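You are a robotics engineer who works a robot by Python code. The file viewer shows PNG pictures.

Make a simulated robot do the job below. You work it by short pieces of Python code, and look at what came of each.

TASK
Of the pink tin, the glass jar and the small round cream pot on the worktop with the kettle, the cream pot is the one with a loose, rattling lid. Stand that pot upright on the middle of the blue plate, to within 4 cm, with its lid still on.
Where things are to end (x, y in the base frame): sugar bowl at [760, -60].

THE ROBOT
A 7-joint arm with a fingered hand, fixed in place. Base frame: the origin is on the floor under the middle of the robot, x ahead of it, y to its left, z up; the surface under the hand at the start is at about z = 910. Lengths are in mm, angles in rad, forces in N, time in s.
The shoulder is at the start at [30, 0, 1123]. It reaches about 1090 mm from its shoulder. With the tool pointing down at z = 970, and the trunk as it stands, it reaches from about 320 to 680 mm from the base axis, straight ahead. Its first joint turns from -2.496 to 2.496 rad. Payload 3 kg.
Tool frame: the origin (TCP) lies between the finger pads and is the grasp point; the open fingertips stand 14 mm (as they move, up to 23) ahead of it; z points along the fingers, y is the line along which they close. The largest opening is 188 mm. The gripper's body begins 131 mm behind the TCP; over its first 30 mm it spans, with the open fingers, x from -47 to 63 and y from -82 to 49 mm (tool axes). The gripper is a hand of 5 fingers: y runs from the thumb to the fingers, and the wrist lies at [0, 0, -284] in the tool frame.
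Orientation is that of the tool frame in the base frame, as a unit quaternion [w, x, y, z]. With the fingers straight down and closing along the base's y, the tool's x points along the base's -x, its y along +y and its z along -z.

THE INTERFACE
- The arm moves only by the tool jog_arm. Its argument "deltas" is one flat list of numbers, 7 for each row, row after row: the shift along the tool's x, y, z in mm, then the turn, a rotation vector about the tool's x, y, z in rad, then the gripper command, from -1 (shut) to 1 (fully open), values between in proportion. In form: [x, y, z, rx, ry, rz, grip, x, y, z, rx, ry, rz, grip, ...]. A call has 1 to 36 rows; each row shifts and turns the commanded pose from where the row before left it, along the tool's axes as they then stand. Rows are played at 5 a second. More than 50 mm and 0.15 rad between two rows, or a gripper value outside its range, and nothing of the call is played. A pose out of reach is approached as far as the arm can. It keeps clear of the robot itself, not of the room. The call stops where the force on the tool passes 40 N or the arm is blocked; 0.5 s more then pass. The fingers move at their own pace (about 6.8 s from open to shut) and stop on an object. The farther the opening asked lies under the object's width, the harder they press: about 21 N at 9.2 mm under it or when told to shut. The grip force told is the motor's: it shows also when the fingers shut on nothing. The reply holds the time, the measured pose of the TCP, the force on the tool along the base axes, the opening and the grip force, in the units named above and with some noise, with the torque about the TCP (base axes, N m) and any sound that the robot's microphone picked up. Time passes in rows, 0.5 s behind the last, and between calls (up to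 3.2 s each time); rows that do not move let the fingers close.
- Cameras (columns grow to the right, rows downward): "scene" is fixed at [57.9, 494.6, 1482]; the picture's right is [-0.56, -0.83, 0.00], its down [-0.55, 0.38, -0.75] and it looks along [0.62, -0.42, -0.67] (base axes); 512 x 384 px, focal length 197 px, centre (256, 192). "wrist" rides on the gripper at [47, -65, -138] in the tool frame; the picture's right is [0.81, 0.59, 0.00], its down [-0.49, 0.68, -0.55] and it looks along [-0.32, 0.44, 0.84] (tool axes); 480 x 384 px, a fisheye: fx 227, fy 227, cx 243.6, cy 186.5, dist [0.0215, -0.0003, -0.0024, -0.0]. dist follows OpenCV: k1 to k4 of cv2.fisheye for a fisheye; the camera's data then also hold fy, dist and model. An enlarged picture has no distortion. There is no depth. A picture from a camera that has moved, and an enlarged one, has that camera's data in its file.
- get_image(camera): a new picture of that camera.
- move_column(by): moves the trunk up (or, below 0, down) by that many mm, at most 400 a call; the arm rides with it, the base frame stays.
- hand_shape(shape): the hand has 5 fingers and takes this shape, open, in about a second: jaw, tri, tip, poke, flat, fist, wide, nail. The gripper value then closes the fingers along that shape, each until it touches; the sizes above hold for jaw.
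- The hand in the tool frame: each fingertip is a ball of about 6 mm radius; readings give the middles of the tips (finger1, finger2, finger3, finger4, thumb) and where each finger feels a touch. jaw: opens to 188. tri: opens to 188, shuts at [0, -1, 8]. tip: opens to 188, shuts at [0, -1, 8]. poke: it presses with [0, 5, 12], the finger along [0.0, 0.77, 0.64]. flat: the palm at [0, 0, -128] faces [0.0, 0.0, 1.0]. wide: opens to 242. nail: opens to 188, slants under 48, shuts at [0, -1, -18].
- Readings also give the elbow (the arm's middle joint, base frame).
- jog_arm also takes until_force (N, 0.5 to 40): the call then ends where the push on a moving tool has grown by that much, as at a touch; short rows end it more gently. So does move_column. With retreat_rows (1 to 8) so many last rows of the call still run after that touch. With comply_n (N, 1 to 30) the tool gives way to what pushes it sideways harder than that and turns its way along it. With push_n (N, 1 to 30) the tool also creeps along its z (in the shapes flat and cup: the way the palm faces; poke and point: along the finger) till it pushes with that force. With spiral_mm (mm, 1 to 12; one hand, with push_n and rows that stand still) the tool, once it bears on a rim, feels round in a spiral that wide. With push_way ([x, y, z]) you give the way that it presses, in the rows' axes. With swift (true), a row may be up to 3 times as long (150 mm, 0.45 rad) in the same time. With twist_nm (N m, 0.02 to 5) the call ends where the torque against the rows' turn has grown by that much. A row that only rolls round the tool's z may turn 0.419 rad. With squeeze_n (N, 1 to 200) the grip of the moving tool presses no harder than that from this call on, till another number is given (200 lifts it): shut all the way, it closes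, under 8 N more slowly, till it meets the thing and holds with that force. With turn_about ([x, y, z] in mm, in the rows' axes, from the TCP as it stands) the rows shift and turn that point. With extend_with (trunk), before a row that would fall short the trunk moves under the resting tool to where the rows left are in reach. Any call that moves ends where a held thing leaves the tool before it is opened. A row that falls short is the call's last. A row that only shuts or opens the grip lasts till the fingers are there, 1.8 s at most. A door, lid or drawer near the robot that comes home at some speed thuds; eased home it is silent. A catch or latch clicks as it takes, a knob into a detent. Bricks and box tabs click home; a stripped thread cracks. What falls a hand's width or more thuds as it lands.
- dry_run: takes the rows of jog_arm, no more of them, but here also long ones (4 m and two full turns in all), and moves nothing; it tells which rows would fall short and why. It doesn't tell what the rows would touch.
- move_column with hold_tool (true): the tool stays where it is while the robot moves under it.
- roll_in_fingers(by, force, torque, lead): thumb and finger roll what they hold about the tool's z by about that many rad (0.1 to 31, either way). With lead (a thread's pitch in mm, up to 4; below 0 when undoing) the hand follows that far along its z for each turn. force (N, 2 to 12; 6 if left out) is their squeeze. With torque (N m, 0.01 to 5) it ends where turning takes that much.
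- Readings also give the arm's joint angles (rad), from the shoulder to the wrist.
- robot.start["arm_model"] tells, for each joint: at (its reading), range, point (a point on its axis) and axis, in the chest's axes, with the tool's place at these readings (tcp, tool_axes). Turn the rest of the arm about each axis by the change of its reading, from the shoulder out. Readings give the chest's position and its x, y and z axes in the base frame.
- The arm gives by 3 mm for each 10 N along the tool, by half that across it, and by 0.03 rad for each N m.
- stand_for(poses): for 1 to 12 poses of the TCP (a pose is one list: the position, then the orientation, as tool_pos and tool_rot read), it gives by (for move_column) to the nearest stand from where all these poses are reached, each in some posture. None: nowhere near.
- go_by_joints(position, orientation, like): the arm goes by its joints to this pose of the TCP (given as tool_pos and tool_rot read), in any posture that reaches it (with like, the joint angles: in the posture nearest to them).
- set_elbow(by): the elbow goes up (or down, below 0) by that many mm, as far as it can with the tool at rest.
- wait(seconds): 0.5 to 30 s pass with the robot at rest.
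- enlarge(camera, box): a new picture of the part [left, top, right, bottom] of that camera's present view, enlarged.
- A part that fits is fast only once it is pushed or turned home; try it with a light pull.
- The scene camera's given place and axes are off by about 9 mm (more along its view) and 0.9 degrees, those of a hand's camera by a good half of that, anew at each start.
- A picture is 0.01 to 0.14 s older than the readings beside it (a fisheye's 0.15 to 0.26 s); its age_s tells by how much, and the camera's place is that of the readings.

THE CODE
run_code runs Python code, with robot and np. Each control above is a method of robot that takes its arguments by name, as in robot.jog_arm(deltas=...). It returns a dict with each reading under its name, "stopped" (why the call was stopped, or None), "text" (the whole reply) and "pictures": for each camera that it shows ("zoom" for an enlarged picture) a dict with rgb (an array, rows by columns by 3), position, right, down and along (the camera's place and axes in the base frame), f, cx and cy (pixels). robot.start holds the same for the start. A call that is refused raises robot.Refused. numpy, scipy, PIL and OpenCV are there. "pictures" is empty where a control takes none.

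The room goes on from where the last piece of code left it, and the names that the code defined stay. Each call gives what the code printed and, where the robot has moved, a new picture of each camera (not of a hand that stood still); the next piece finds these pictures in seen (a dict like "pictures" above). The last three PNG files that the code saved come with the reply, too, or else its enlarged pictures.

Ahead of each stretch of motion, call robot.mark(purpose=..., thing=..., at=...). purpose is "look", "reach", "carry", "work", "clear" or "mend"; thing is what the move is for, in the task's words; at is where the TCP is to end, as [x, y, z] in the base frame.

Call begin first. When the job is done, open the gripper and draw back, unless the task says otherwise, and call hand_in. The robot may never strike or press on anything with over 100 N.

Request:
begin()

```text
The code runs in /workdir/runs/start0.
time: 0.0
tool_pos: [420.0, -254.6, 1141.8]
tool_rot: [0.001, 0.0, 1.0, 0.0]
force: [-0.9, -0.2, 0.4]
ft_torque: [0.0, -0.01, 0.0]
width: 188.0
finger_force: 0.0
shape: jaw
fingertips: [[95.2, -31.3, 7.5], [59.4, 81.0, 7.4], [-58.1, 81.1, 7.4], [-95.5, -31.2, 8.0], [-0.5, -100.1, 8.4]]
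joint angles: [0.384, 0.166, 0.162, 0.325, -0.293, 0.443, -2.044]
elbow: [256.4, -167.5, 1545.6]
trunk travel left (down, up): [-231.0, 259.0]
chest position: [-0.5, 0.2, 1208.0]
chest axes: [[1.0, 0.0, 0.0], [0.0, 1.0, 0.0], [0.0, 0.0, 1.0]]
at 0 s; pictures: scene, wrist
```

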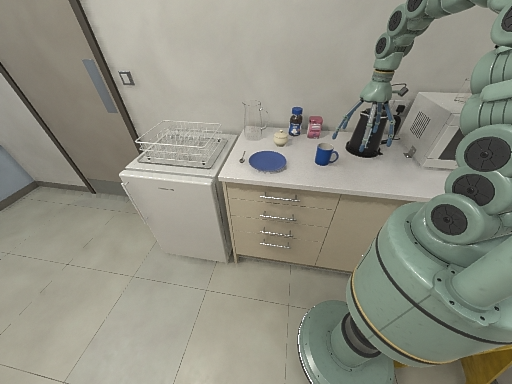

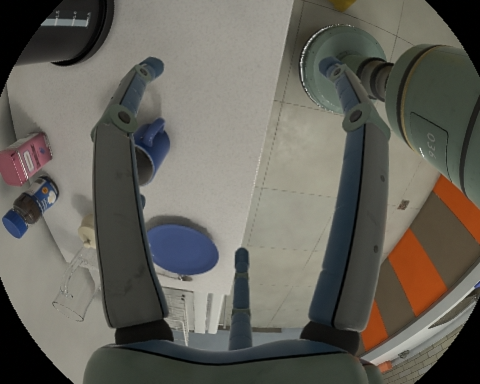

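```python
import numpy as np, json
from PIL import Image
print({k:(v if k not in('pictures',) else list(v)) for k,v in robot.start.items()})
for k,p in robot.start['pictures'].items():
    print(k,{a:b for a,b in p.items() if a!='rgb'})
z1=robot.enlarge(camera='scene',box=[230,95,350,185])
z2=robot.enlarge(camera='scene',box=[240,120,304,180])
z3=robot.enlarge(camera='wrist',box=[0,140,240,332])
for i,z in enumerate((z1,z2,z3)):
    p=z['pictures']['zoom']; print({a:b for a,b in p.items() if a!='rgb'},p['rgb'].shape)
    Image.fromarray(p['rgb']).save(f'z{i}.png')
```

```text
{'stopped': None, 'text': 'time: 0.0\ntool_pos: [420.0, -254.6, 1141.8]\ntool_rot: [0.001, 0.0, 1.0, 0.0]\nforce: [-0.9, -0.2, 0.4]\nft_torque: [0.0, -0.01, 0.0]\nwidth: 188.0\nfinger_force: 0.0\nshape: jaw\nfingertips: [[95.2, -31.3, 7.5], [59.4, 81.0, 7.4], [-58.1, 81.1, 7.4], [-95.5, -31.2, 8.0], [-0.5, -100.1, 8.4]]\njoint angles: [0.384, 0.166, 0.162, 0.325, -0.293, 0.443, -2.044]\nelbow: [256.4, -167.5, 1545.6]\ntrunk travel left (down, up): [-231.0, 259.0]\nchest position: [-0.5, 0.2, 1208.0]\nchest axes: [[1.0, 0.0, 0.0], [0.0, 1.0, 0.0], [0.0, 0.0, 1.0]]', 'time': 0.0, 'tool_pos': [420.0, -254.6, 1141.8], 'tool_rot': [0.001, 0.0, 1.0, 0.0], 'force': [-0.9, -0.2, 0.4], 'ft_torque': [0.0, -0.01, 0.0], 'width': 188.0, 'finger_force': 0.0, 'shape': 'jaw', 'fingertips': [[95.2, -31.3, 7.5], [59.4, 81.0, 7.4], [-58.1, 81.1, 7.4], [-95.5, -31.2, 8.0], [-0.5, -100.1, 8.4]], 'joint angles': [0.384, 0.166, 0.162, 0.325, -0.293, 0.443, -2.044], 'elbow': [256.4, -167.5, 1545.6], 'trunk travel left (down, up)': [-231.0, 259.0], 'chest position': [-0.5, 0.2, 1208.0], 'chest axes': [[1.0, 0.0, 0.0], [0.0, 1.0, 0.0], [0.0, 0.0, 1.0]], 'pictures': ['scene', 'wrist'], 'arm_model': {'at': [0.38467, 0.16616,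 0.16301, 0.32498, -0.29391, 0.44331, -2.04378], 'range': [[-2.46091, 2.46091], [-0.41888, 0.64577], [-0.62832, 0.62832], [-0.29671, 0.64577], [-2.86234, 2.86234], [-0.68068, 0.68068], [-3.00197, 3.00197]], 'point': [[30.0, 0.0, -85.0], [57.6, -11.2, 117.1], [107.3, -41.9, 222.8], [253.8, -170.5, 338.7], [306.2, -197.3, 324.2], [419.9, -255.5, 217.8], [419.9, -255.5, 157.8]], 'axis': [[0.0, 0.0, -1.0], [1.126, 2.7807, 0.0], [1.6281, -0.6593, -0.9564], [1.9902, 3.2821, 1.1255], [0.8645, -0.4425, -0.2383], [1.3669, 2.6705, -0.0001], [0.0002, -0.0001, -1.0]], 'slides': [False, False, False, False, False, False, False], 'tcp': [419.9, -255.5, -66.1], 'tool_axes': [[-1.0, 0.0002, -0.0002], [0.0002, 1.0, -0.0001], [0.0002, -0.0001, -1.0]]}}
scene {'position': array([  57.9,  494.6, 1482. ]), 'right': array([-0.5637, -0.826 ,  0.    ]), 'down': array([-0.5501,  0.3754, -0.746 ]), 'along': array([ 0.6162, -0.4205, -0.666 ]), 'f': 196.6, 'cx': 256.0, 'cy': 192.0, 'age_s': 0.124}
wrist {'position': array([ 372.4, -320.9, 1280.8]), 'right': array([-0.8083,  0.5887, -0.0014]), 'down': array([0.4932, 0.6785, 0.5445]), 'along': array([ 0.3215,  0.4395, -0.8387]), 'f': 227.0, 'cx': 243.6, 'cy': 186.5, 'fy': 227.0, 'dist': array([ 0.0215, -0.0003, -0.0024, -0.    ]), 'model': 'fisheye', 'age_s': 0.2}
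{'position': array([  57.9,  494.6, 1482. ]), 'right': array([-0.5637, -0.826 ,  0.    ]), 'down': array([-0.5501,  0.3754, -0.746 ]), 'along': array([ 0.6162, -0.4205, -0.666 ]), 'f': 839.0, 'cx': 110.9, 'cy': 413.9, 'age_s': 0.124} (384, 512, 3)
{'position': array([  57.9,  494.6, 1482. ]), 'right': array([-0.5637, -0.826 ,  0.    ]), 'down': array([-0.5501,  0.3754, -0.746 ]), 'along': array([ 0.6162, -0.4205, -0.666 ]), 'f': 1258.4, 'cx': 153.6, 'cy': 460.8, 'age_s': 0.124} (384, 512, 3)
{'position': array([ 372.4, -320.9, 1280.8]), 'right': array([-0.8083,  0.5887, -0.0014]), 'down': array([0.4932, 0.6785, 0.5445]), 'along': array([ 0.3215,  0.4395, -0.8387]), 'f': 192.9, 'cx': 413.6, 'cy': 66.0, 'age_s': 0.2} (480, 480, 3)
at 0 s; pictures: z0.png, z1.png, z2.png
```

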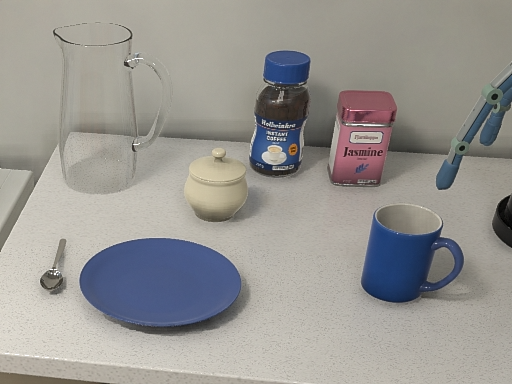

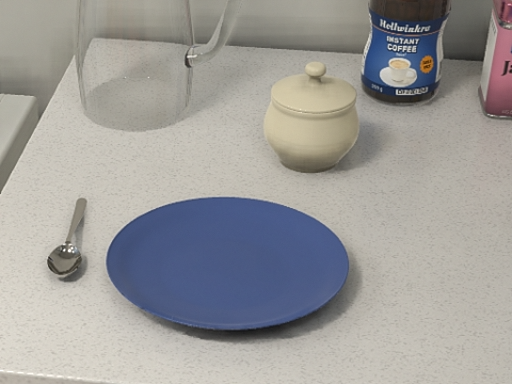

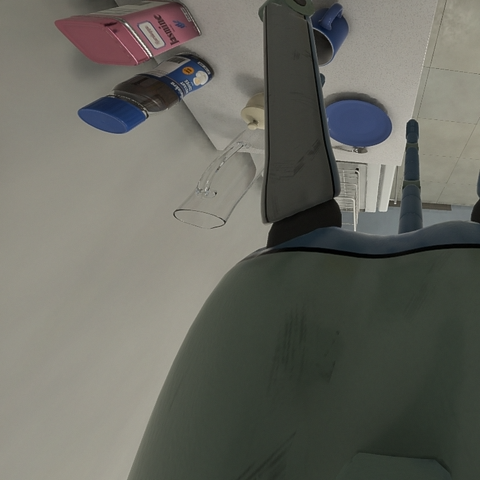

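```python
import cv2
def ray(p,u,v):
    if p.get('model')=='fisheye':
        K=np.array([[p['f'],0,p['cx']],[0,p['fy'],p['cy']],[0,0,1.]])
        x,y=cv2.fisheye.undistortPoints(np.array([[[u,v]]],float),K,np.array(p['dist'],float))[0,0]
    else:
        x,y=(u-p['cx'])/p['f'],(v-p['cy'])/p['f']
    d=np.array(p['right'])*x+np.array(p['down'])*y+np.array(p['along'])
    return np.array(p['position'],float),d/np.linalg.norm(d)
def onz(p,u,v,z):
    o,d=ray(p,u,v); return o+d*(z-o[2])/d[2]
def proj(p,X):
    X=np.array(X,float)-p['position']
    c=np.array([X@p['right'],X@p['down'],X@p['along']])
    if p.get('model')=='fisheye':
        r=np.hypot(c[0],c[1]); th=np.arctan2(r,c[2]); k=p['dist']
        td=th*(1+k[0]*th**2+k[1]*th**4+k[2]*th**6+k[3]*th**8)
        return np.array([p['cx']+p['f']*td*c[0]/r,p['cy']+p['fy']*td*c[1]/r])
    return np.array([p['cx']+p['f']*c[0]/c[2],p['cy']+p['f']*c[1]/c[2]])
def tri(rs):
    A=np.zeros((3,3));b=np.zeros(3)
    for o,d in rs:
        M=np.eye(3)-np.outer(d,d);A+=M;b+=M@o
    X=np.linalg.solve(A,b)
    return X,[np.linalg.norm(np.cross(X-o,d)) for o,d in rs]
P1=z1['pictures']['zoom'];P2=z2['pictures']['zoom'];P3=z3['pictures']['zoom']
for n,uv,z in [('plate L',(106,262),928),('plate R',(349,264),928),('plate far',(226,197),928),('plate near',(232,329),928),('pot base front',(311,171),910),('knob',(315,69),1005),('lid c',(314,95),985),('lidL',(271,93),985),('lidR',(357,95),985)]:
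    print(n,onz(P2,*uv,z).round())
for n,uv,z in [('mug base',(392,287),910),('mug rim',(408,220),1005),('tin',(355,180),910),('jar',(275,167),910),('jug',(100,178),910),('spoon',(52,280),915)]:
    print(n,onz(P1,*uv,z).round())
W=robot.start['pictures']['wrist']
print(onz(W,181,249,925), onz(P3,358,123,925))
print(tri([ray(W,181,249),ray(P2,228,260)]))
z4=robot.enlarge(camera='wrist',box=[50,190,230,310])
z5=robot.enlarge(camera='scene',box=[262,122,298,152])
z6=robot.enlarge(camera='scene',box=[300,60,512,220])
for i,z in enumerate((z4,z5,z6)):
    p=z['pictures']['zoom']; print({a:b for a,b in p.items() if a!='rgb'},p['rgb'].shape)
    Image.fromarray(p['rgb']).save(f'z{i}.png')
```

```text
plate L [790.  41. 928.]
plate R [ 678. -118.  928.]
plate far [ 818. -100.  928.]
plate near [660.  13. 928.]
pot base front [ 836. -212.  910.]
knob [ 844. -213. 1005.]
lid c [ 837. -208.  985.]
lidL [ 862. -179.  985.]
lidR [ 816. -239.  985.]
mug base [ 586. -285.  910.]
mug rim [ 583. -278. 1005.]
tin [ 814. -461.  910.]
jar [ 914. -393.  910.]
jug [1034. -151.  910.]
spoon [829.  57. 915.]
[737.25158148 -77.80296753 925.        ] [740.18155895 -73.87478257 925.        ]
(array([761.76242961, -62.40316784, 904.66063125]), [np.float64(2.561523143676672), np.float64(2.5615231436766797)])
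{'position': array([ 372.4, -320.9, 1280.8]), 'right': array([-0.8083,  0.5887, -0.0014]), 'down': array([0.4932, 0.6785, 0.5445]), 'along': array([ 0.3215,  0.4395, -0.8387]), 'f': 389.1, 'cx': 503.1, 'cy': 76.4, 'age_s': 0.2} (480, 480, 3)
{'position': array([  57.9,  494.6, 1482. ]), 'right': array([-0.5637, -0.826 ,  0.    ]), 'down': array([-0.5501,  0.3754, -0.746 ]), 'along': array([ 0.6162, -0.4205, -0.666 ]), 'f': 2516.9, 'cx': -51.2, 'cy': 896.0, 'age_s': 0.124} (384, 512, 3)
{'position': array([  57.9,  494.6, 1482. ]), 'right': array([-0.5637, -0.826 ,  0.    ]), 'down': array([-0.5501,  0.3754, -0.746 ]), 'along': array([ 0.6162, -0.4205, -0.666 ]), 'f': 471.9, 'cx': -102.4, 'cy': 316.8, 'age_s': 0.124} (384, 512, 3)
at 0 s; pictures: z0.png, z1.png, z2.png
```

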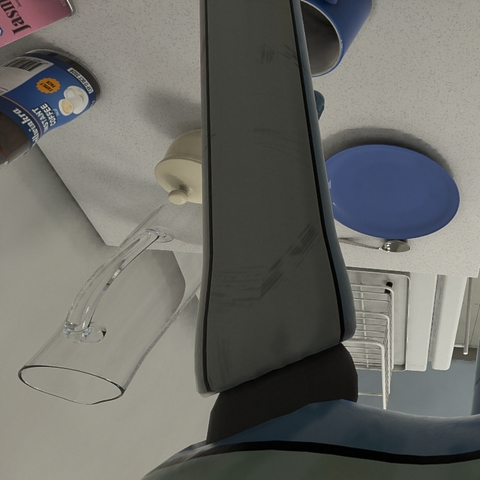

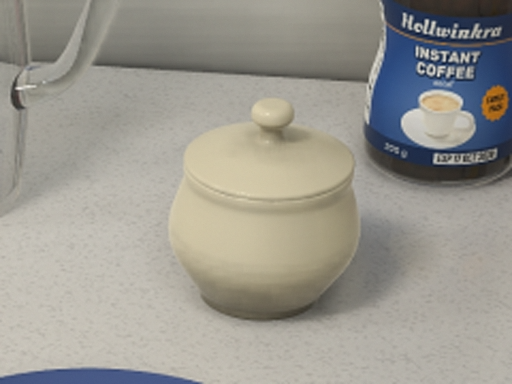

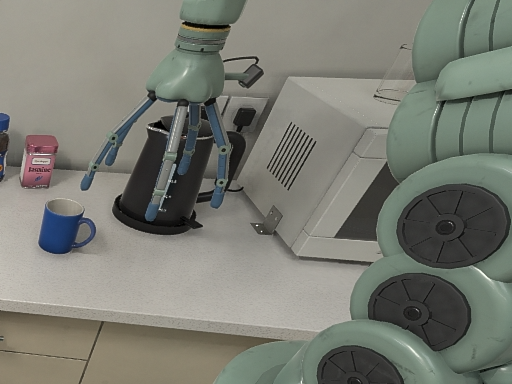

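```python
from scipy.spatial.transform import Rotation as Rot
P4=z4['pictures']['zoom'];P5=z5['pictures']['zoom'];P6=z6['pictures']['zoom']
print('knob',tri([ray(P5,272,112),ray(P4,177,197)]))
print('spoon',tri([ray(P2,64,261),ray(P4,395,245)]))
print('plate',tri([ray(P2,228,259),ray(P4,391,193)]))
print('jug top',tri([ray(P1,93,33),ray(P4,72,384)]))
print('jar lid',tri([ray(P1,287,58),ray(P3,104,120)]))
print('corner',tri([ray(P2,94,38),ray(P4,107,245)]))
def Rq(q): return Rot.from_quat([q[1],q[2],q[3],q[0]]).as_matrix()
def qR(R):
    q=Rot.from_matrix(R).as_quat(); return [q[3],q[0],q[1],q[2]]
R0=Rq(robot.start['tool_rot']);p0=np.array(robot.start['tool_pos'])
for t in robot.start['fingertips']:
    X=p0+R0@np.array(t);print(X.round(),proj(P6,X).round(1),proj(W,X).round(1))
def tilt(az,t,roll=0):
    # z tilts from down toward azimuth az
    Rd=np.diag([-1.,1,-1])
    return Rot.from_euler('z',az).as_matrix()@Rot.from_euler('y',-t).as_matrix()@Rd@Rot.from_euler('z',roll).as_matrix()
for t in (0,15,30,45,60,75,90):
    R=tilt(-0.25,np.radians(t))
    R2=tilt(-0.1,np.radians(t))
    r=robot.stand_for(poses=[[860,-230,950]+qR(R),[760,-60,960]+qR(R2)])
    print(t,r['text'])
```

```text
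knob (array([ 886.99673499, -250.91157662,  980.66136235]), [np.float64(1.1677844386615879), np.float64(1.1677844386617766)])
spoon (array([856.41949866,  42.68831817, 895.53767922]), [np.float64(1.1863607958927889), np.float64(1.18636079589273)])
plate (array([760.05648852, -59.95947788, 909.24492447]), [np.float64(0.8491202120471922), np.float64(0.849120212047235)])
jug top (array([1086.38838609, -176.96419342, 1099.34193534]), [np.float64(0.7398484502546215), np.float64(0.7398484502550153)])
jar lid (array([ 950.52291634, -424.68422525, 1055.5089492 ]), [np.float64(0.18921924075549182), np.float64(0.1892192407557391)])
corner (array([1247.29732546, -234.00546927,  889.32014046]), [np.float64(3.740143407532969), np.float64(3.7401434075329374)])
[ 325. -286. 1134.] [219.6 199.3] [336.5  61.8]
[ 361. -174. 1134.] [155.  210.2] [353.7 202.9]
[ 478. -174. 1135.] [ 90.3 180.5] [245.1 258.5]
[ 516. -286. 1134.] [114.3 157. ] [135.5 203. ]
[ 421. -355. 1133.] [186.2 166.9] [152.3  62.7]
0 by: None
15 by: None
30 by: None
45 by: 0.0
60 by: 0.0
75 by: 0.0
90 by: 0.0
at 0 s; pictures: scene, wrist
```

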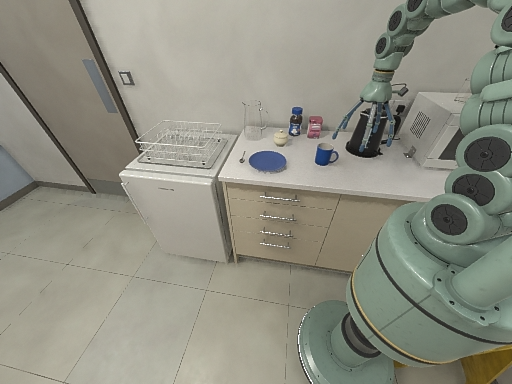

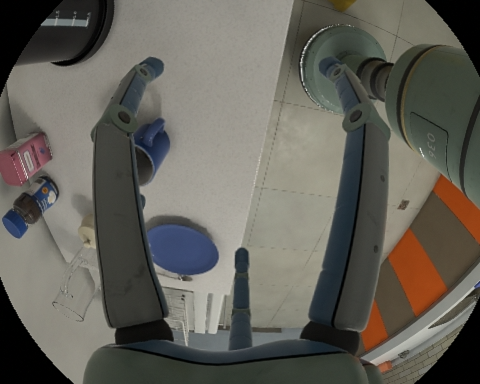

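```python
for pos in ([865,-232,955],[875,-241,950],[885,-250,945]):
    az=np.arctan2(pos[1],pos[0]-30)
    out=[]
    for t in range(34,60,2):
        R=tilt(az,np.radians(t),np.radians(18))
        r=robot.stand_for(poses=[pos+qR(R)])
        out.append((t,r['by']))
    print(pos,out)
z7=robot.enlarge(camera='scene',box=[320,75,416,155])
z8=robot.enlarge(camera='wrist',box=[80,30,400,290])
for i,z in enumerate((z7,z8)):
    p=z['pictures']['zoom']; print({a:b for a,b in p.items() if a!='rgb'},p['rgb'].shape)
    Image.fromarray(p['rgb']).resize((p['rgb'].shape[1]*2,p['rgb'].shape[0]*2),Image.LANCZOS).save(f'z{i}.png')
Image.fromarray(P5['rgb'][70:340,140:400]).resize((1040,1080),Image.BICUBIC).save('z2.png')
```

```text
[865, -232, 955] [(34, None), (36, None), (38, None), (40, None), (42, -100.0), (44, 0.0), (46, 0.0), (48, 0.0), (50, 0.0), (52, 0.0), (54, 0.0), (56, 0.0), (58, 0.0)]
[875, -241, 950] [(34, None), (36, None), (38, None), (40, None), (42, None), (44, None), (46, 0.0), (48, 0.0), (50, 0.0), (52, 0.0), (54, 0.0), (56, 0.0), (58, 0.0)]
[885, -250, 945] [(34, None), (36, None), (38, None), (40, None), (42, None), (44, None), (46, None), (48, -100.0), (50, 0.0), (52, 0.0), (54, 0.0), (56, 0.0), (58, 0.0)]
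{'position': array([  57.9,  494.6, 1482. ]), 'right': array([-0.5637, -0.826 ,  0.    ]), 'down': array([-0.5501,  0.3754, -0.746 ]), 'along': array([ 0.6162, -0.4205, -0.666 ]), 'f': 943.8, 'cx': -281.6, 'cy': 561.6, 'age_s': 0.124} (384, 512, 3)
{'position': array([ 372.4, -320.9, 1280.8]), 'right': array([-0.8083,  0.5887, -0.0014]), 'down': array([0.4932, 0.6785, 0.5445]), 'along': array([ 0.3215,  0.4395, -0.8387]), 'f': 230.7, 'cx': 248.0, 'cy': 289.6, 'age_s': 0.2} (480, 480, 3)
at 0 s; pictures: scene, wrist, z0.png, z1.png, z2.png
```

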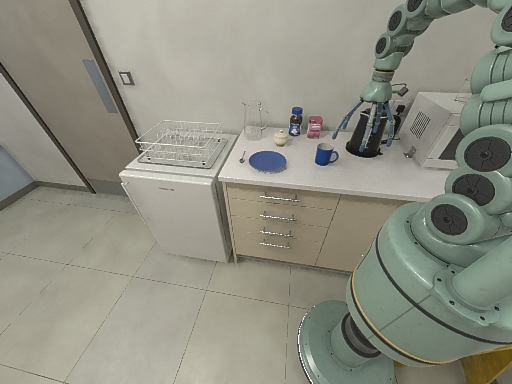

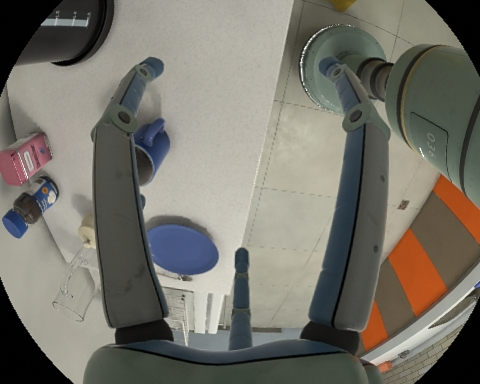

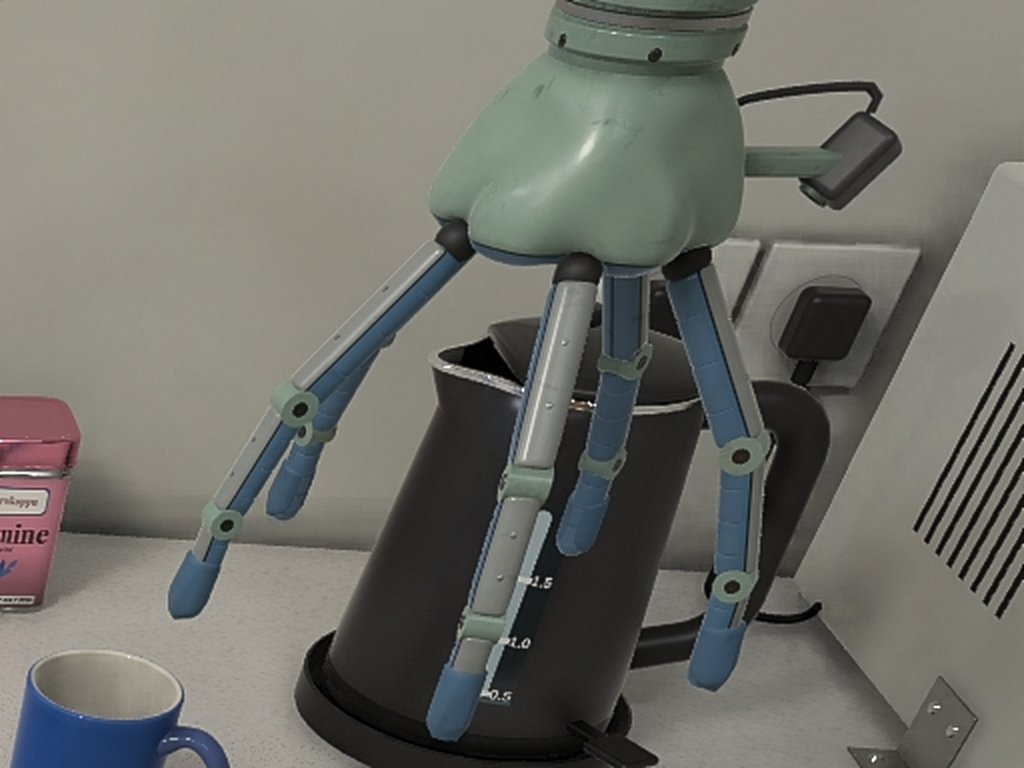

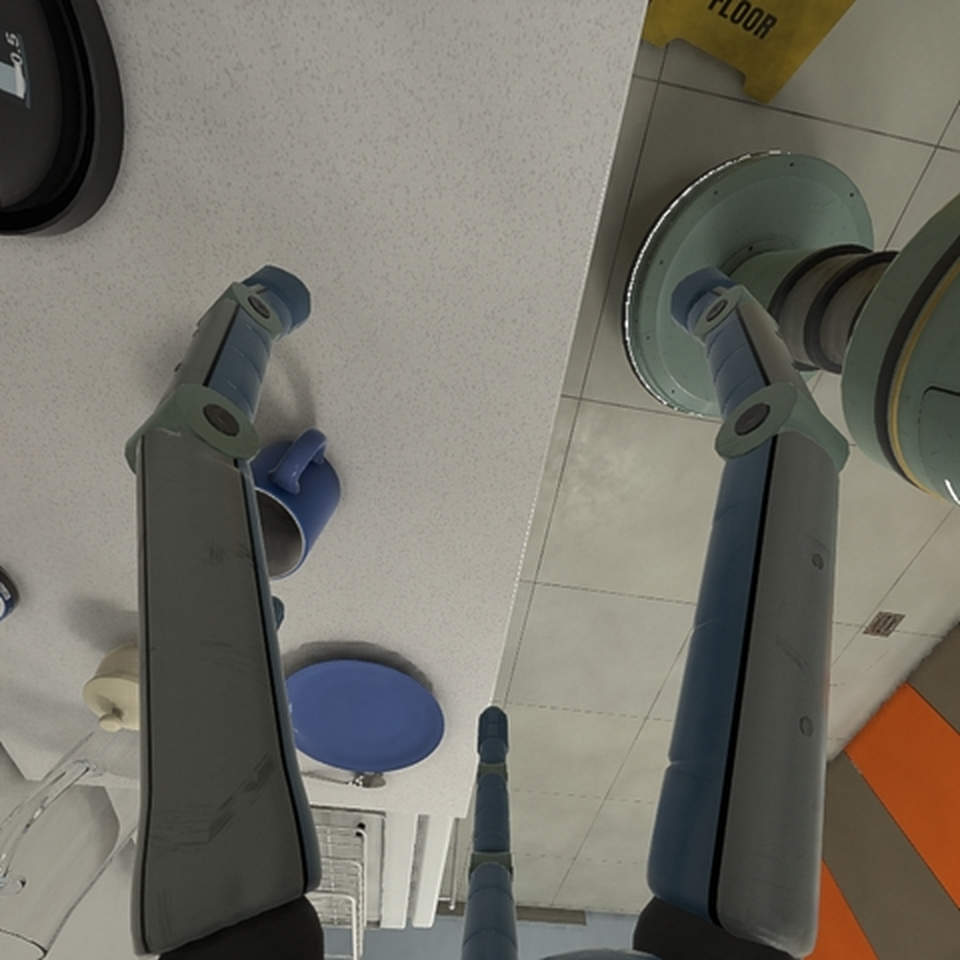

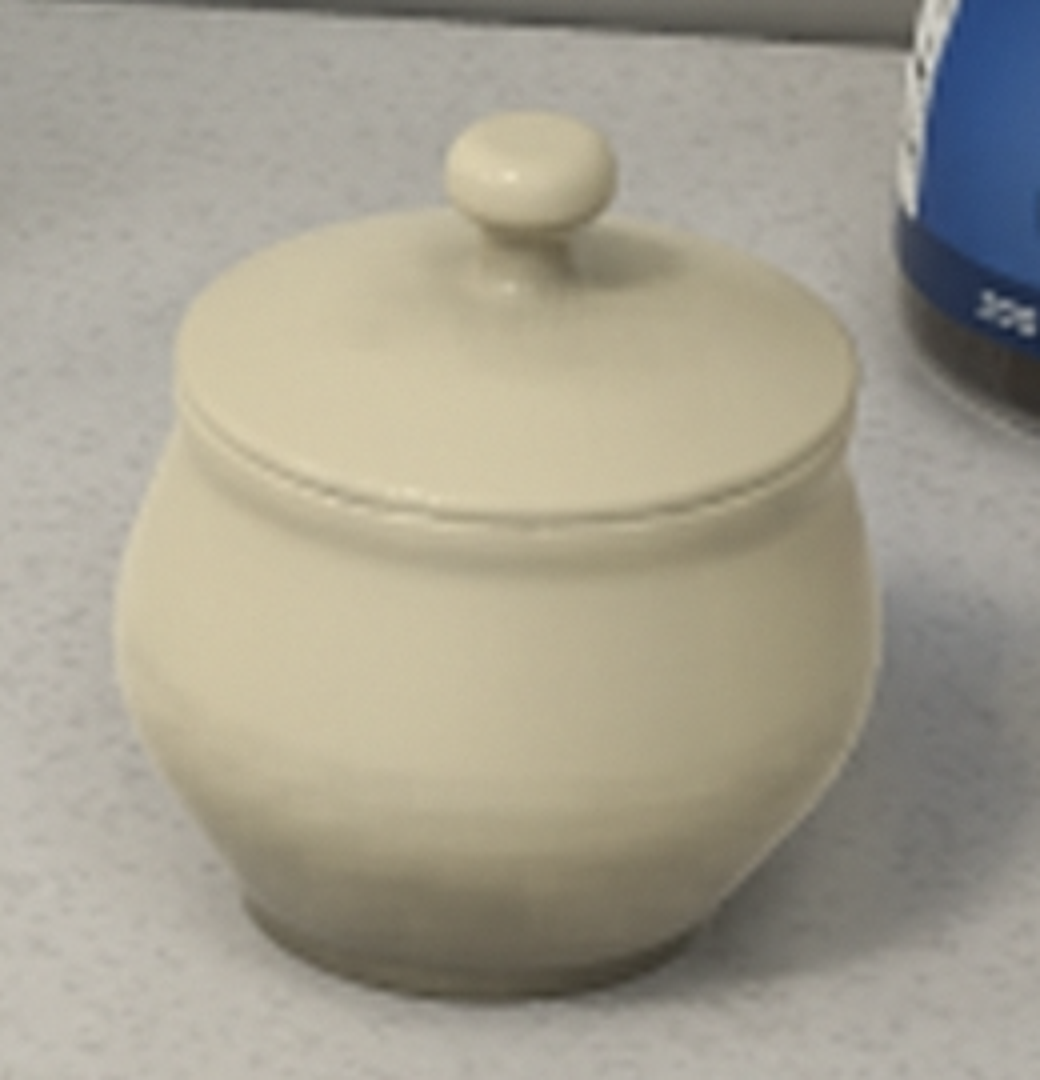

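```python
def rows_from(poses,p,R):
    out=[]
    for (pn,Rn,g) in poses:
        out+=list(R.T@(np.array(pn)-p))+list(Rot.from_matrix(R.T@Rn).as_rotvec())+[g]
        p,R=np.array(pn,float),Rn
    return [float(x) for x in out]
def seg(p,R,p1,R1,n,g,ease=True):
    rv=Rot.from_matrix(R.T@R1).as_rotvec(); out=[]
    for i in range(1,n+1):
        s=i/n
        if ease: s=0.5-0.5*np.cos(np.pi*s)
        out.append((p+(np.array(p1)-p)*s,R@Rot.from_rotvec(rv*s).as_matrix(),g))
    return out
def gw(w): return 2*w/188-1
az=np.arctan2(-242,875-30)
Rg=tilt(az,np.radians(48),np.radians(-18))
pg=np.array([872,-241,952.])
pre=pg-140*Rg[:,2]
print(pre,Rg)
for a in (-18,54,126,198,270):
    print(a,(Rg@np.array([50*np.cos(np.radians(a)),50*np.sin(np.radians(a)),0])).round(1))
path=seg(p0,R0,pre,Rg,15,gw(112))
print(robot.dry_run(deltas=rows_from(path+seg(pre,Rg,pg,Rg,6,gw(112)),p0,R0))['text'])
P7=z7['pictures']['zoom'];P8=z8['pictures']['zoom']
for t in robot.start['fingertips']:
    X=p0+R0@np.array(t);print(X.round(),(2*proj(P7,X)).round(1),(2*proj(P8,X)).round(1))
```

```text
[ 771.98066964 -212.35541071 1045.67828489] [[-0.6968654   0.06306551  0.71442379]
 [-0.12186434  0.97122922 -0.20460421]
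 [-0.70677273 -0.22964438 -0.66913061]]
-18 [-34.1 -20.8 -30.1]
54 [-17.9  35.7 -30.1]
126 [23.  42.9 11.5]
198 [32.2 -9.2 37.2]
270 [ -3.2 -48.6  11.5]
every row is in reach
fingertips at the last pose, as now bent (base frame): [[809.0, -285.0, 886.0], [841.0, -172.0, 886.0], [923.0, -158.0, 969.0], [941.0, -262.0, 1020.0], [871.0, -341.0, 969.0]]
[ 325. -286. 1134.] [724.7 653.4] [718.1 280.9]
[ 361. -174. 1134.] [466.3 696.7] [738.1 615.2]
[ 478. -174. 1135.] [207.6 578.1] [499.2 730.2]
[ 516. -286. 1134.] [303.7 484. ] [259.  615.4]
[ 421. -355. 1133.] [591.4 523.4] [278.4 284.1]
at 0 s; pictures: scene, wrist
```

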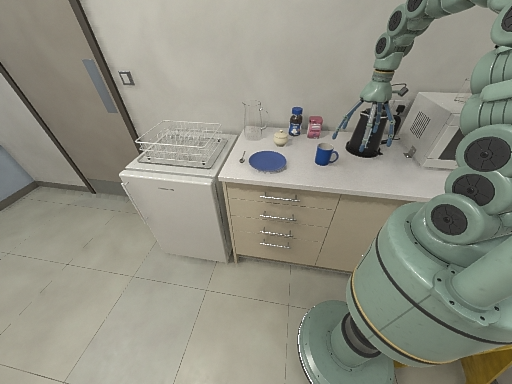

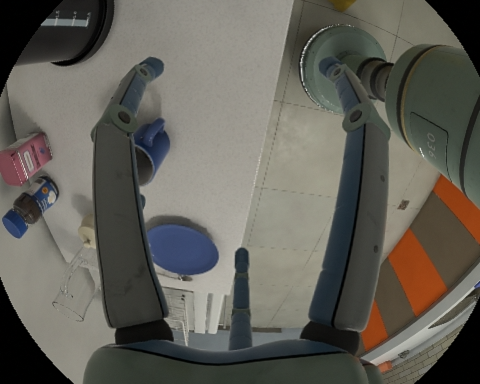

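```python
def bez(ctrl,R,R1,n,g):
    from math import comb
    rv=Rot.from_matrix(R.T@R1).as_rotvec(); out=[]; k=len(ctrl)-1
    for i in range(1,n+1):
        s=0.5-0.5*np.cos(np.pi*i/n)
        out.append((sum(comb(k,j)*s**j*(1-s)**(k-j)*np.array(ctrl[j],float) for j in range(k+1)),R@Rot.from_rotvec(rv*s).as_matrix(),g))
    return out
path=bez([p0,pre-90*Rg[:,2],pre],R0,Rg,16,gw(112))
robot.mark(purpose='reach',thing='cream pot',at=[float(x) for x in pre])
r=robot.jog_arm(deltas=rows_from(path,p0,R0))
print(r['text']); rA=r
WA=robot.get_image(camera='wrist')['pictures']['wrist']
u,v=proj(WA,[875,-241,950]);print(u,v)
zA=robot.enlarge(camera='wrist',box=[int(u-70),int(v-70),int(u+70),int(v+70)])
zA2=robot.enlarge(camera='scene',box=[255,90,335,160])
for i,z in enumerate((zA,zA2)):
    p=z['pictures']['zoom']; print({a:b for a,b in p.items() if a!='rgb'},p['rgb'].shape)
    Image.fromarray(p['rgb']).resize((p['rgb'].shape[1]*2,p['rgb'].shape[0]*2),Image.LANCZOS).save(f'z{i}.png')
```

```text
time: 3.5
tool_pos: [770.8, -213.4, 1044.1]
tool_rot: [0.386, -0.018, 0.915, -0.118]
force: [-0.3, -1.1, 0.2]
ft_torque: [0.0, 0.04, 0.02]
width: 111.2
finger_force: 0.1
shape: jaw
fingertips: [[58.4, -18.5, 7.5], [36.1, 50.0, 7.1], [-36.1, 50.9, 6.5], [-59.2, -19.2, 7.8], [0.0, -62.4, 8.4]]
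joint angles: [0.264, 0.335, 0.017, 0.325, -0.19, 0.002, -1.721]
elbow: [398.2, -108.7, 1395.4]
joints allow a turn about the tool's z of: [6.283, -4.538]
trunk travel left (down, up): [-231.0, 259.0]
chest position: [-0.4, 0.3, 1208.0]
chest axes: [[1.0, 0.0, -0.0001], [0.0, 1.0, -0.0001], [0.0001, 0.0001, 1.0]]
242.0039892750423 120.65801779245515
{'position': array([ 636.1, -254.9, 1119.6]), 'right': array([-0.5342,  0.4711, -0.7019]), 'down': array([-0.0023,  0.8296,  0.5585]), 'along': array([ 0.8453,  0.3   , -0.4421]), 'f': 664.5, 'cx': 245.8, 'cy': 469.0, 'age_s': 0.188} (480, 480, 3)
{'position': array([  57.9,  494.6, 1482. ]), 'right': array([-0.5637, -0.826 ,  0.    ]), 'down': array([-0.5501,  0.3754, -0.746 ]), 'along': array([ 0.6162, -0.4205, -0.666 ]), 'f': 1078.7, 'cx': 42.1, 'cy': 559.5, 'age_s': 0.113} (384, 512, 3)
at 4 s; pictures: scene, wrist, z0.png, z1.png
```

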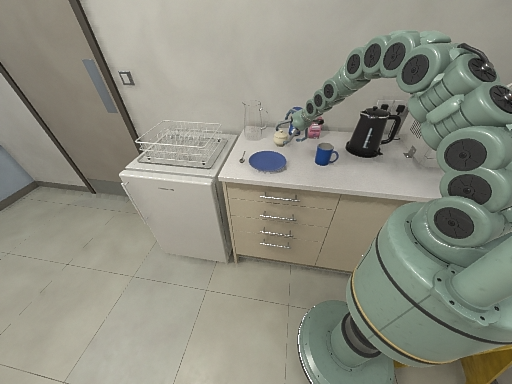

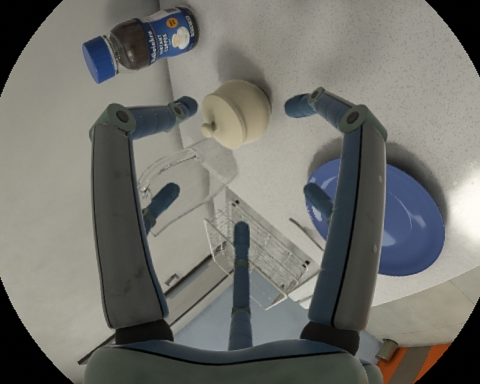

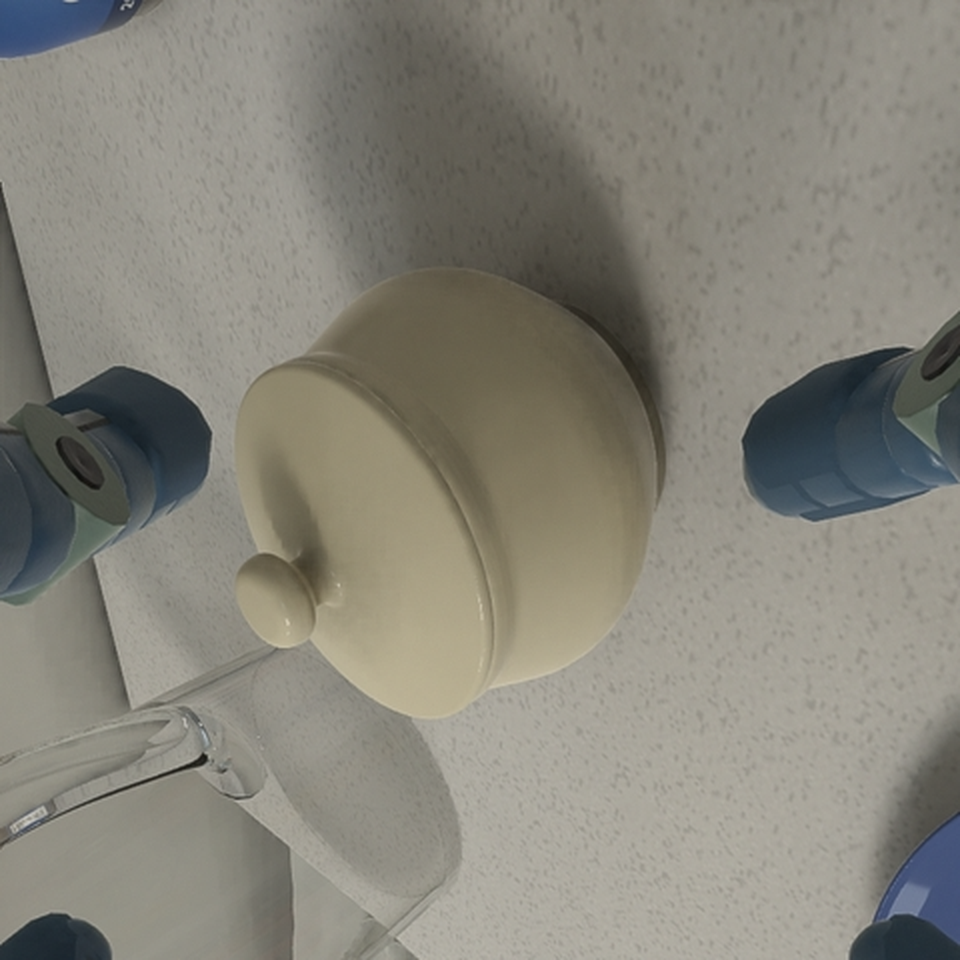

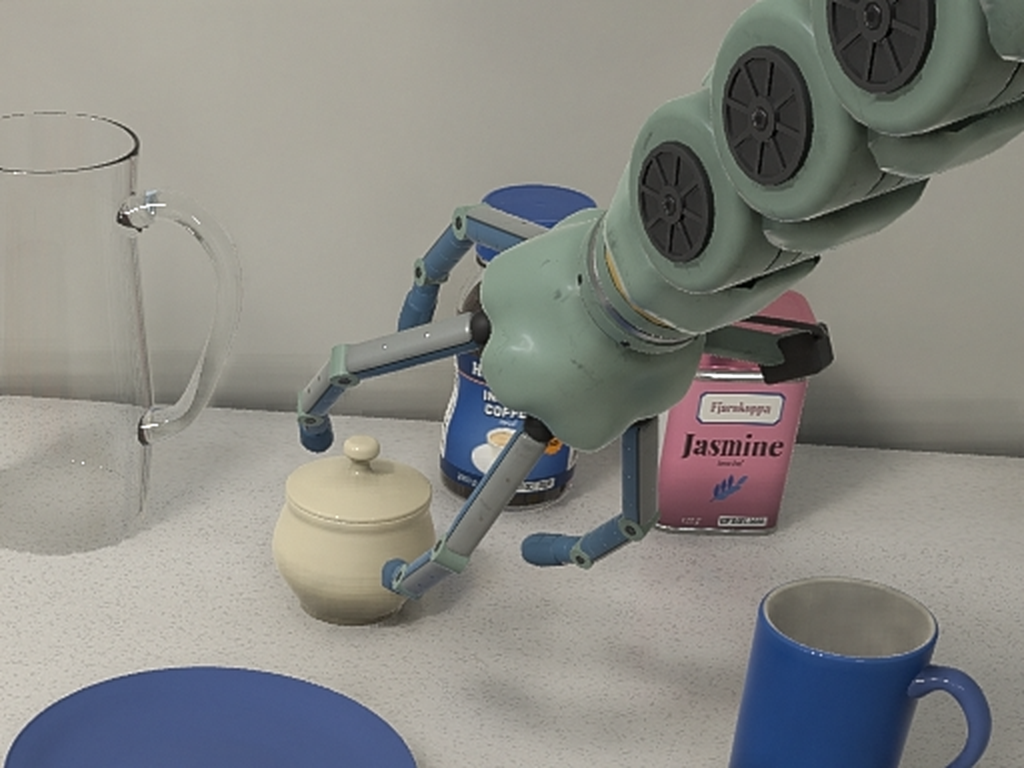

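```python
PA=zA['pictures']['zoom'];PA2=zA2['pictures']['zoom']
zB=robot.enlarge(camera='wrist',box=[140,70,340,260])
zC=robot.enlarge(camera='wrist',box=[280,130,460,300])
zD=robot.enlarge(camera='scene',box=[270,102,314,146])
for i,z in enumerate((zB,zC,zD)):
    p=z['pictures']['zoom']; print({a:b for a,b in p.items() if a!='rgb'},p['rgb'].shape)
    Image.fromarray(p['rgb']).resize((p['rgb'].shape[1]*2,p['rgb'].shape[0]*2),Image.LANCZOS).save(f'z{i}.png')
PB,PC,PD=[z['pictures']['zoom'] for z in (zB,zC,zD)]
g=robot.get_image(camera='wrist');print(g['text'], list(g))
```

```text
{'position': array([ 636.1, -254.9, 1119.6]), 'right': array([-0.5342,  0.4711, -0.7019]), 'down': array([-0.0023,  0.8296,  0.5585]), 'along': array([ 0.8453,  0.3   , -0.4421]), 'f': 464.8, 'cx': 249.8, 'cy': 296.7, 'age_s': 0.188} (480, 480, 3)
{'position': array([ 636.1, -254.9, 1119.6]), 'right': array([-0.5342,  0.4711, -0.7019]), 'down': array([-0.0023,  0.8296,  0.5585]), 'along': array([ 0.8453,  0.3   , -0.4421]), 'f': 342.9, 'cx': -56.0, 'cy': 162.2, 'age_s': 0.188} (480, 480, 3)
{'position': array([  57.9,  494.6, 1482. ]), 'right': array([-0.5637, -0.826 ,  0.    ]), 'down': array([-0.5501,  0.3754, -0.746 ]), 'along': array([ 0.6162, -0.4205, -0.666 ]), 'f': 1716.0, 'cx': -58.2, 'cy': 785.5, 'age_s': 0.113} (384, 512, 3)
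taken ['stopped', 'text', 'taken', 'pictures']
at 4 s; pictures: z0.png, z1.png, z2.png
```

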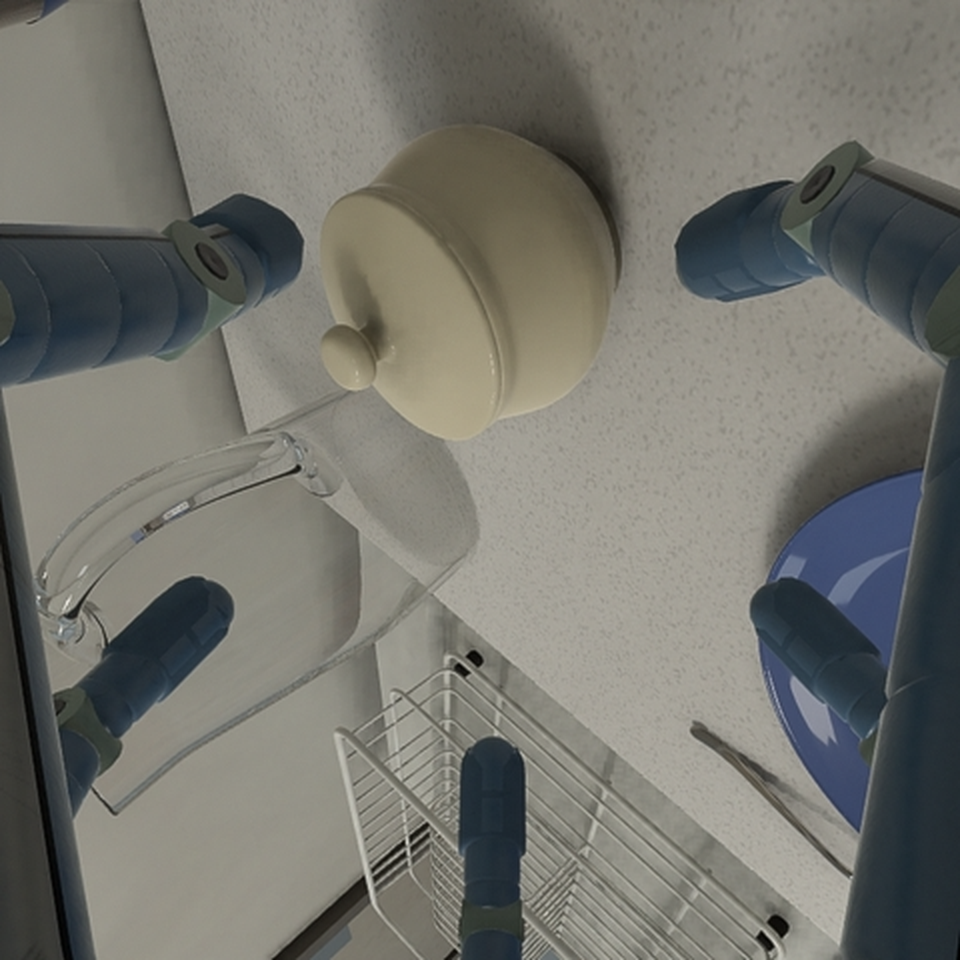

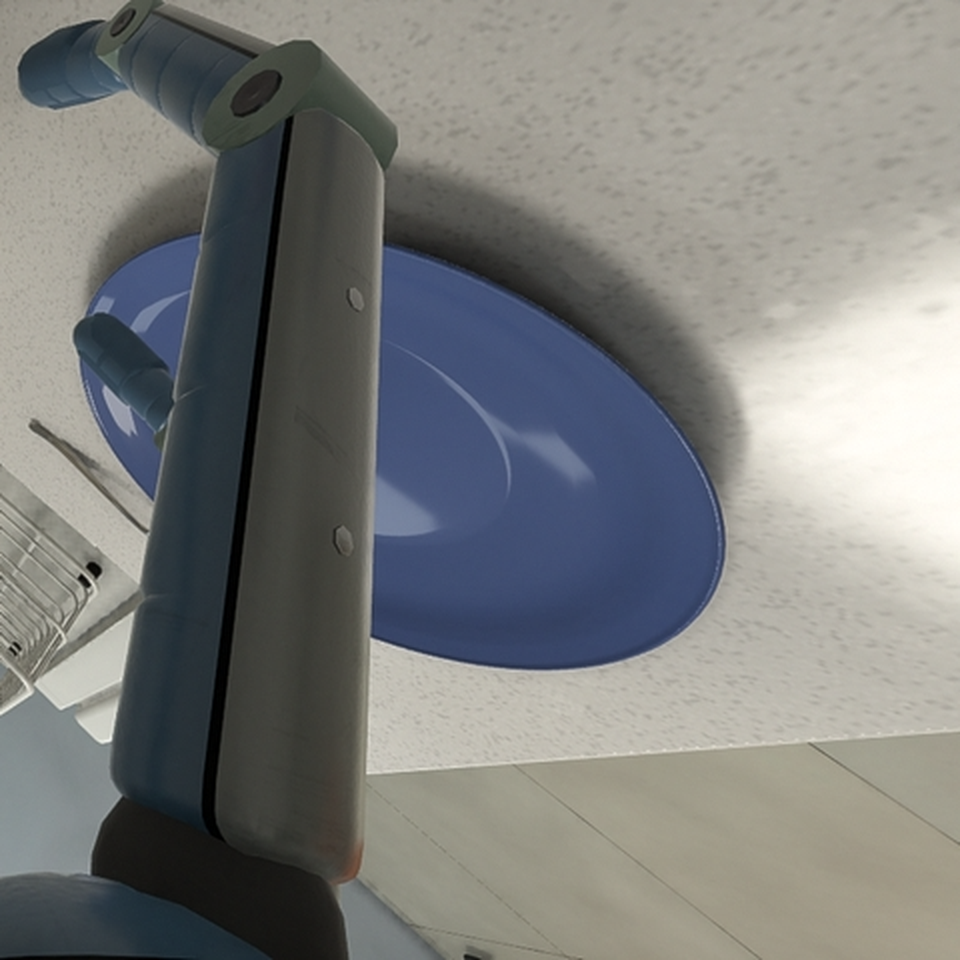

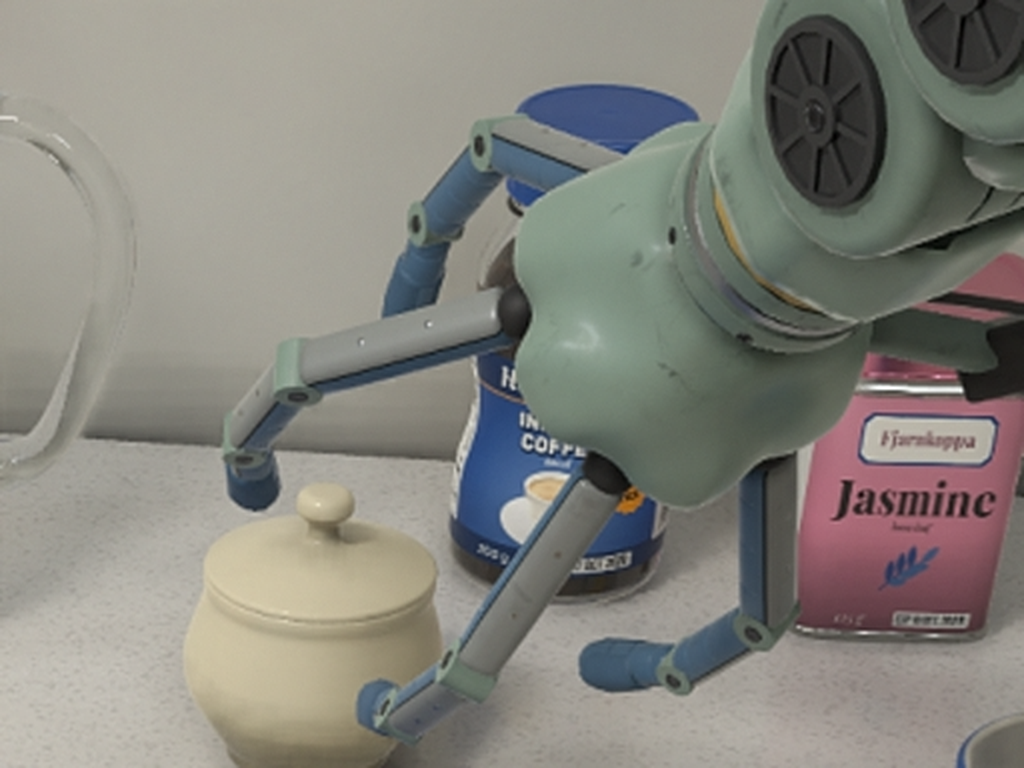

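```python
from scipy.optimize import least_squares
pA=np.array(rA['tool_pos']);RA=Rq(rA['tool_rot'])
def corr(p,c):
    M=np.array([p['right'],p['down'],p['along']]).T
    M2=M@Rot.from_rotvec(c[3:6]).as_matrix()
    q=dict(p);q['position']=np.array(p['position'])+M@c[:3];q['right'],q['down'],q['along']=M2.T
    return q
def blue_contour(p):
    im=p['rgb'].astype(float); m=((im[...,2]-im[...,0])>25).astype(np.uint8)
    cs,_=cv2.findContours(m,cv2.RETR_EXTERNAL,cv2.CHAIN_APPROX_NONE)
    return cs
def pick(cs,pt):
    return [c for c in cs if cv2.pointPolygonTest(c,pt,False)>0][0][:,0,:].astype(float)+0.5
c2=pick(blue_contour(P2),(228,260))[::25]
c4=pick(blue_contour(P4),(391,193)); c4=c4[c4[:,0]>342][::15]
cC=np.array([(200,234),(150,247),(110,275),(88,310),(82,385),(100,430),(150,495),(390,245),(450,263),(520,296),(600,349),(670,415),(710,480),(725,545),(712,605),(670,645),(600,667),(540,669),(460,661),(380,641)])/2
seamA=np.array([(300,361),(340,374),(380,403),(420,447),(455,498),(480,555),(494,610),(493,665)])/2
seam5=np.array([(185,408),(240,455),(330,496),(430,519),(530,526),(640,516),(740,484),(820,437)])/4+[140,70]
footA=np.array([(572,306),(605,330),(635,370),(655,410),(665,455),(661,492)])/2
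foot5=np.array([(245,912),(290,955),(370,987),(470,1000),(570,990),(650,962),(700,930)])/4+[140,70]
tips0=[p0+R0@np.array(t) for t in robot.start['fingertips']]
angs=np.radians([-18,54,126,198,270])
tipsA=[pA+RA@np.array([61.9*np.cos(a),61.9*np.sin(a),7.6]) for a in angs]
def circ(p,pts,c,r):
    out=[]
    th=np.linspace(0,2*np.pi,721)
    X=np.stack([c[0]+r*np.cos(th),c[1]+r*np.sin(th),0*th+c[2]],1)-p['position']
    z=X@p['along']; U=np.stack([p['cx']+p['f']*(X@p['right'])/z,p['cy']+p['f']*(X@p['down'])/z],1)
    for q in pts:
        i=np.argmin(((U[:-1]-q)**2).sum(1)); t=U[i+1]-U[i-1 if i else -2]; t/=np.linalg.norm(t)
        out.append(t[0]*(q-U[i])[1]-t[1]*(q-U[i])[0])
    return np.array(out)
def res(x,usez=False):
    cs,cw=x[:6],x[6:12]; px,py,z0,hk,hs,rs,rf,qx,qy,qz,qr=x[12:23]; c0=x[23:29]
    o=[cs[:3]/[7,7,12],cs[3:]/0.012,cw[:3]/[4,4,6],cw[3:]/0.007,c0[:3]/1,c0[3:]/0.003]
    S=lambda p:corr(p,cs); Wc=lambda p:corr(p,cw); W0=lambda p:corr(p,cw+c0)
    for X,uv in zip(tips0,[(708,672),(446,722),(185,602),(283,503),(573,540)]): o.append((proj(S(P7),X)-np.array(uv)/2)/1.5)
    for X,uv in zip(tipsA,[(600,663),(378,703),(254,488)]): o.append((proj(S(PD),X)-np.array(uv)/2)/2.5)
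    for X,uv in zip(tipsA,[(716,256),(779,606),(493,765),(205,604),(263,243)]): o.append((proj(Wc(PB),X)-np.array(uv)/2)/3)
    o.append((proj(W0(P8),tips0[2])-np.array([492,719])/2)/1.5)
    K=[px,py,z0+hk]
    o+= [(proj(Wc(PA),K)-np.array([276,600])/2)/1.,(proj(S(P5),K)-[272.7,113])/1.,(proj(W0(P4),K)-[177.5,197.5])/1.]
    o+= [circ(Wc(PA),seamA,[px,py,z0+hs],rs)/1.5,circ(S(P5),seam5,[px,py,z0+hs],rs)/1.5,circ(Wc(PA),footA,[px,py,z0],rf)/1.5,circ(S(P5),foot5,[px,py,z0],rf)/1.5]
    o+= [circ(S(P2),c2,[qx,qy,qz],qr)/2,circ(W0(P4),c4,[qx,qy,qz],qr)/1.5,circ(Wc(PC),cC,[qx,qy,qz],qr)/2]
    return np.concatenate(o)
x0=np.r_[np.zeros(12),875,-241,905,90,66,39,28,760,-60,920,100,np.zeros(6)]
s=least_squares(res,x0,x_scale='jac')
sd=np.sqrt(np.diag(np.linalg.inv(s.jac.T@s.jac)))
np.set_printoptions(suppress=True,precision=3,linewidth=150)
print(s.x[:12]);print(s.x[12:23]);print(sd[12:23]);print(s.x[23:],s.cost);print(s.fun.round(1))
cs_,cw_=s.x[:6],s.x[6:12]
```

```text
[  9.935  -9.839   2.979   0.006  -0.004   0.013   1.851   0.086 -12.203  -0.007   0.002  -0.001]
[ 875.349 -252.084  910.253   88.039   64.578   38.72    28.256  755.684  -64.101  929.398   98.699]
[1.511 0.687 1.319 0.86  0.862 0.631 0.778 1.161 0.825 0.965 0.41 ]
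[ 0.274 -0.127 -0.029 -0.001  0.     0.   ] 17.132509166035145
[ 1.4 -1.4  0.2  0.5 -0.3  1.1  0.5  0.  -2.  -1.   0.3 -0.2  0.3 -0.1 -0.  -0.3  0.1  0.  -0.3 -0.   0.3 -0.7  0.6  0.1  0.2  0.7 -0.   0.3 -0.5
 -0.1  0.2 -0.2  0.7 -0.2 -0.2 -0.6  0.3 -0.1 -0.2 -0.8 -0.7  0.2  0.4  1.4  0.5 -0.2 -0.4  0.7 -1.4  0.5  0.2 -0.2  0.3 -0.4 -0.7 -0.7  0.1  0.3
  0.7  0.9  0.3 -0.   0.3  0.5  0.5  0.1 -1.  -1.   0.5 -0.2 -0.8 -0.2  0.2 -0.2  0.   0.5  0.5  0.4 -0.2 -0.6  0.4  0.3 -0.1  0.1 -0.  -0.  -0.3
  0.1  0.1 -0.  -0.   0.1  0.1  0.1  0.3  0.4 -0.   0.1 -0.1 -0.1 -0.3  0.2  0.3  0.3 -0.2 -0.4 -0.6 -0.2 -0.5 -0.  -0.2 -0.2 -0.2 -0.   0.2  0.2
 -0.1  0.   0.  -0.4 -0.  -0.2 -0.4  0.4  0.5  0.3  0.7  0.4 -0.4 -0.3  0.1 -0.  -0.3 -0.1 -0.3 -0.3  0.7  0.7  0.1 -0.6 -0.6 -0.3]
at 4 s; pictures: none, as the robot has not moved
```

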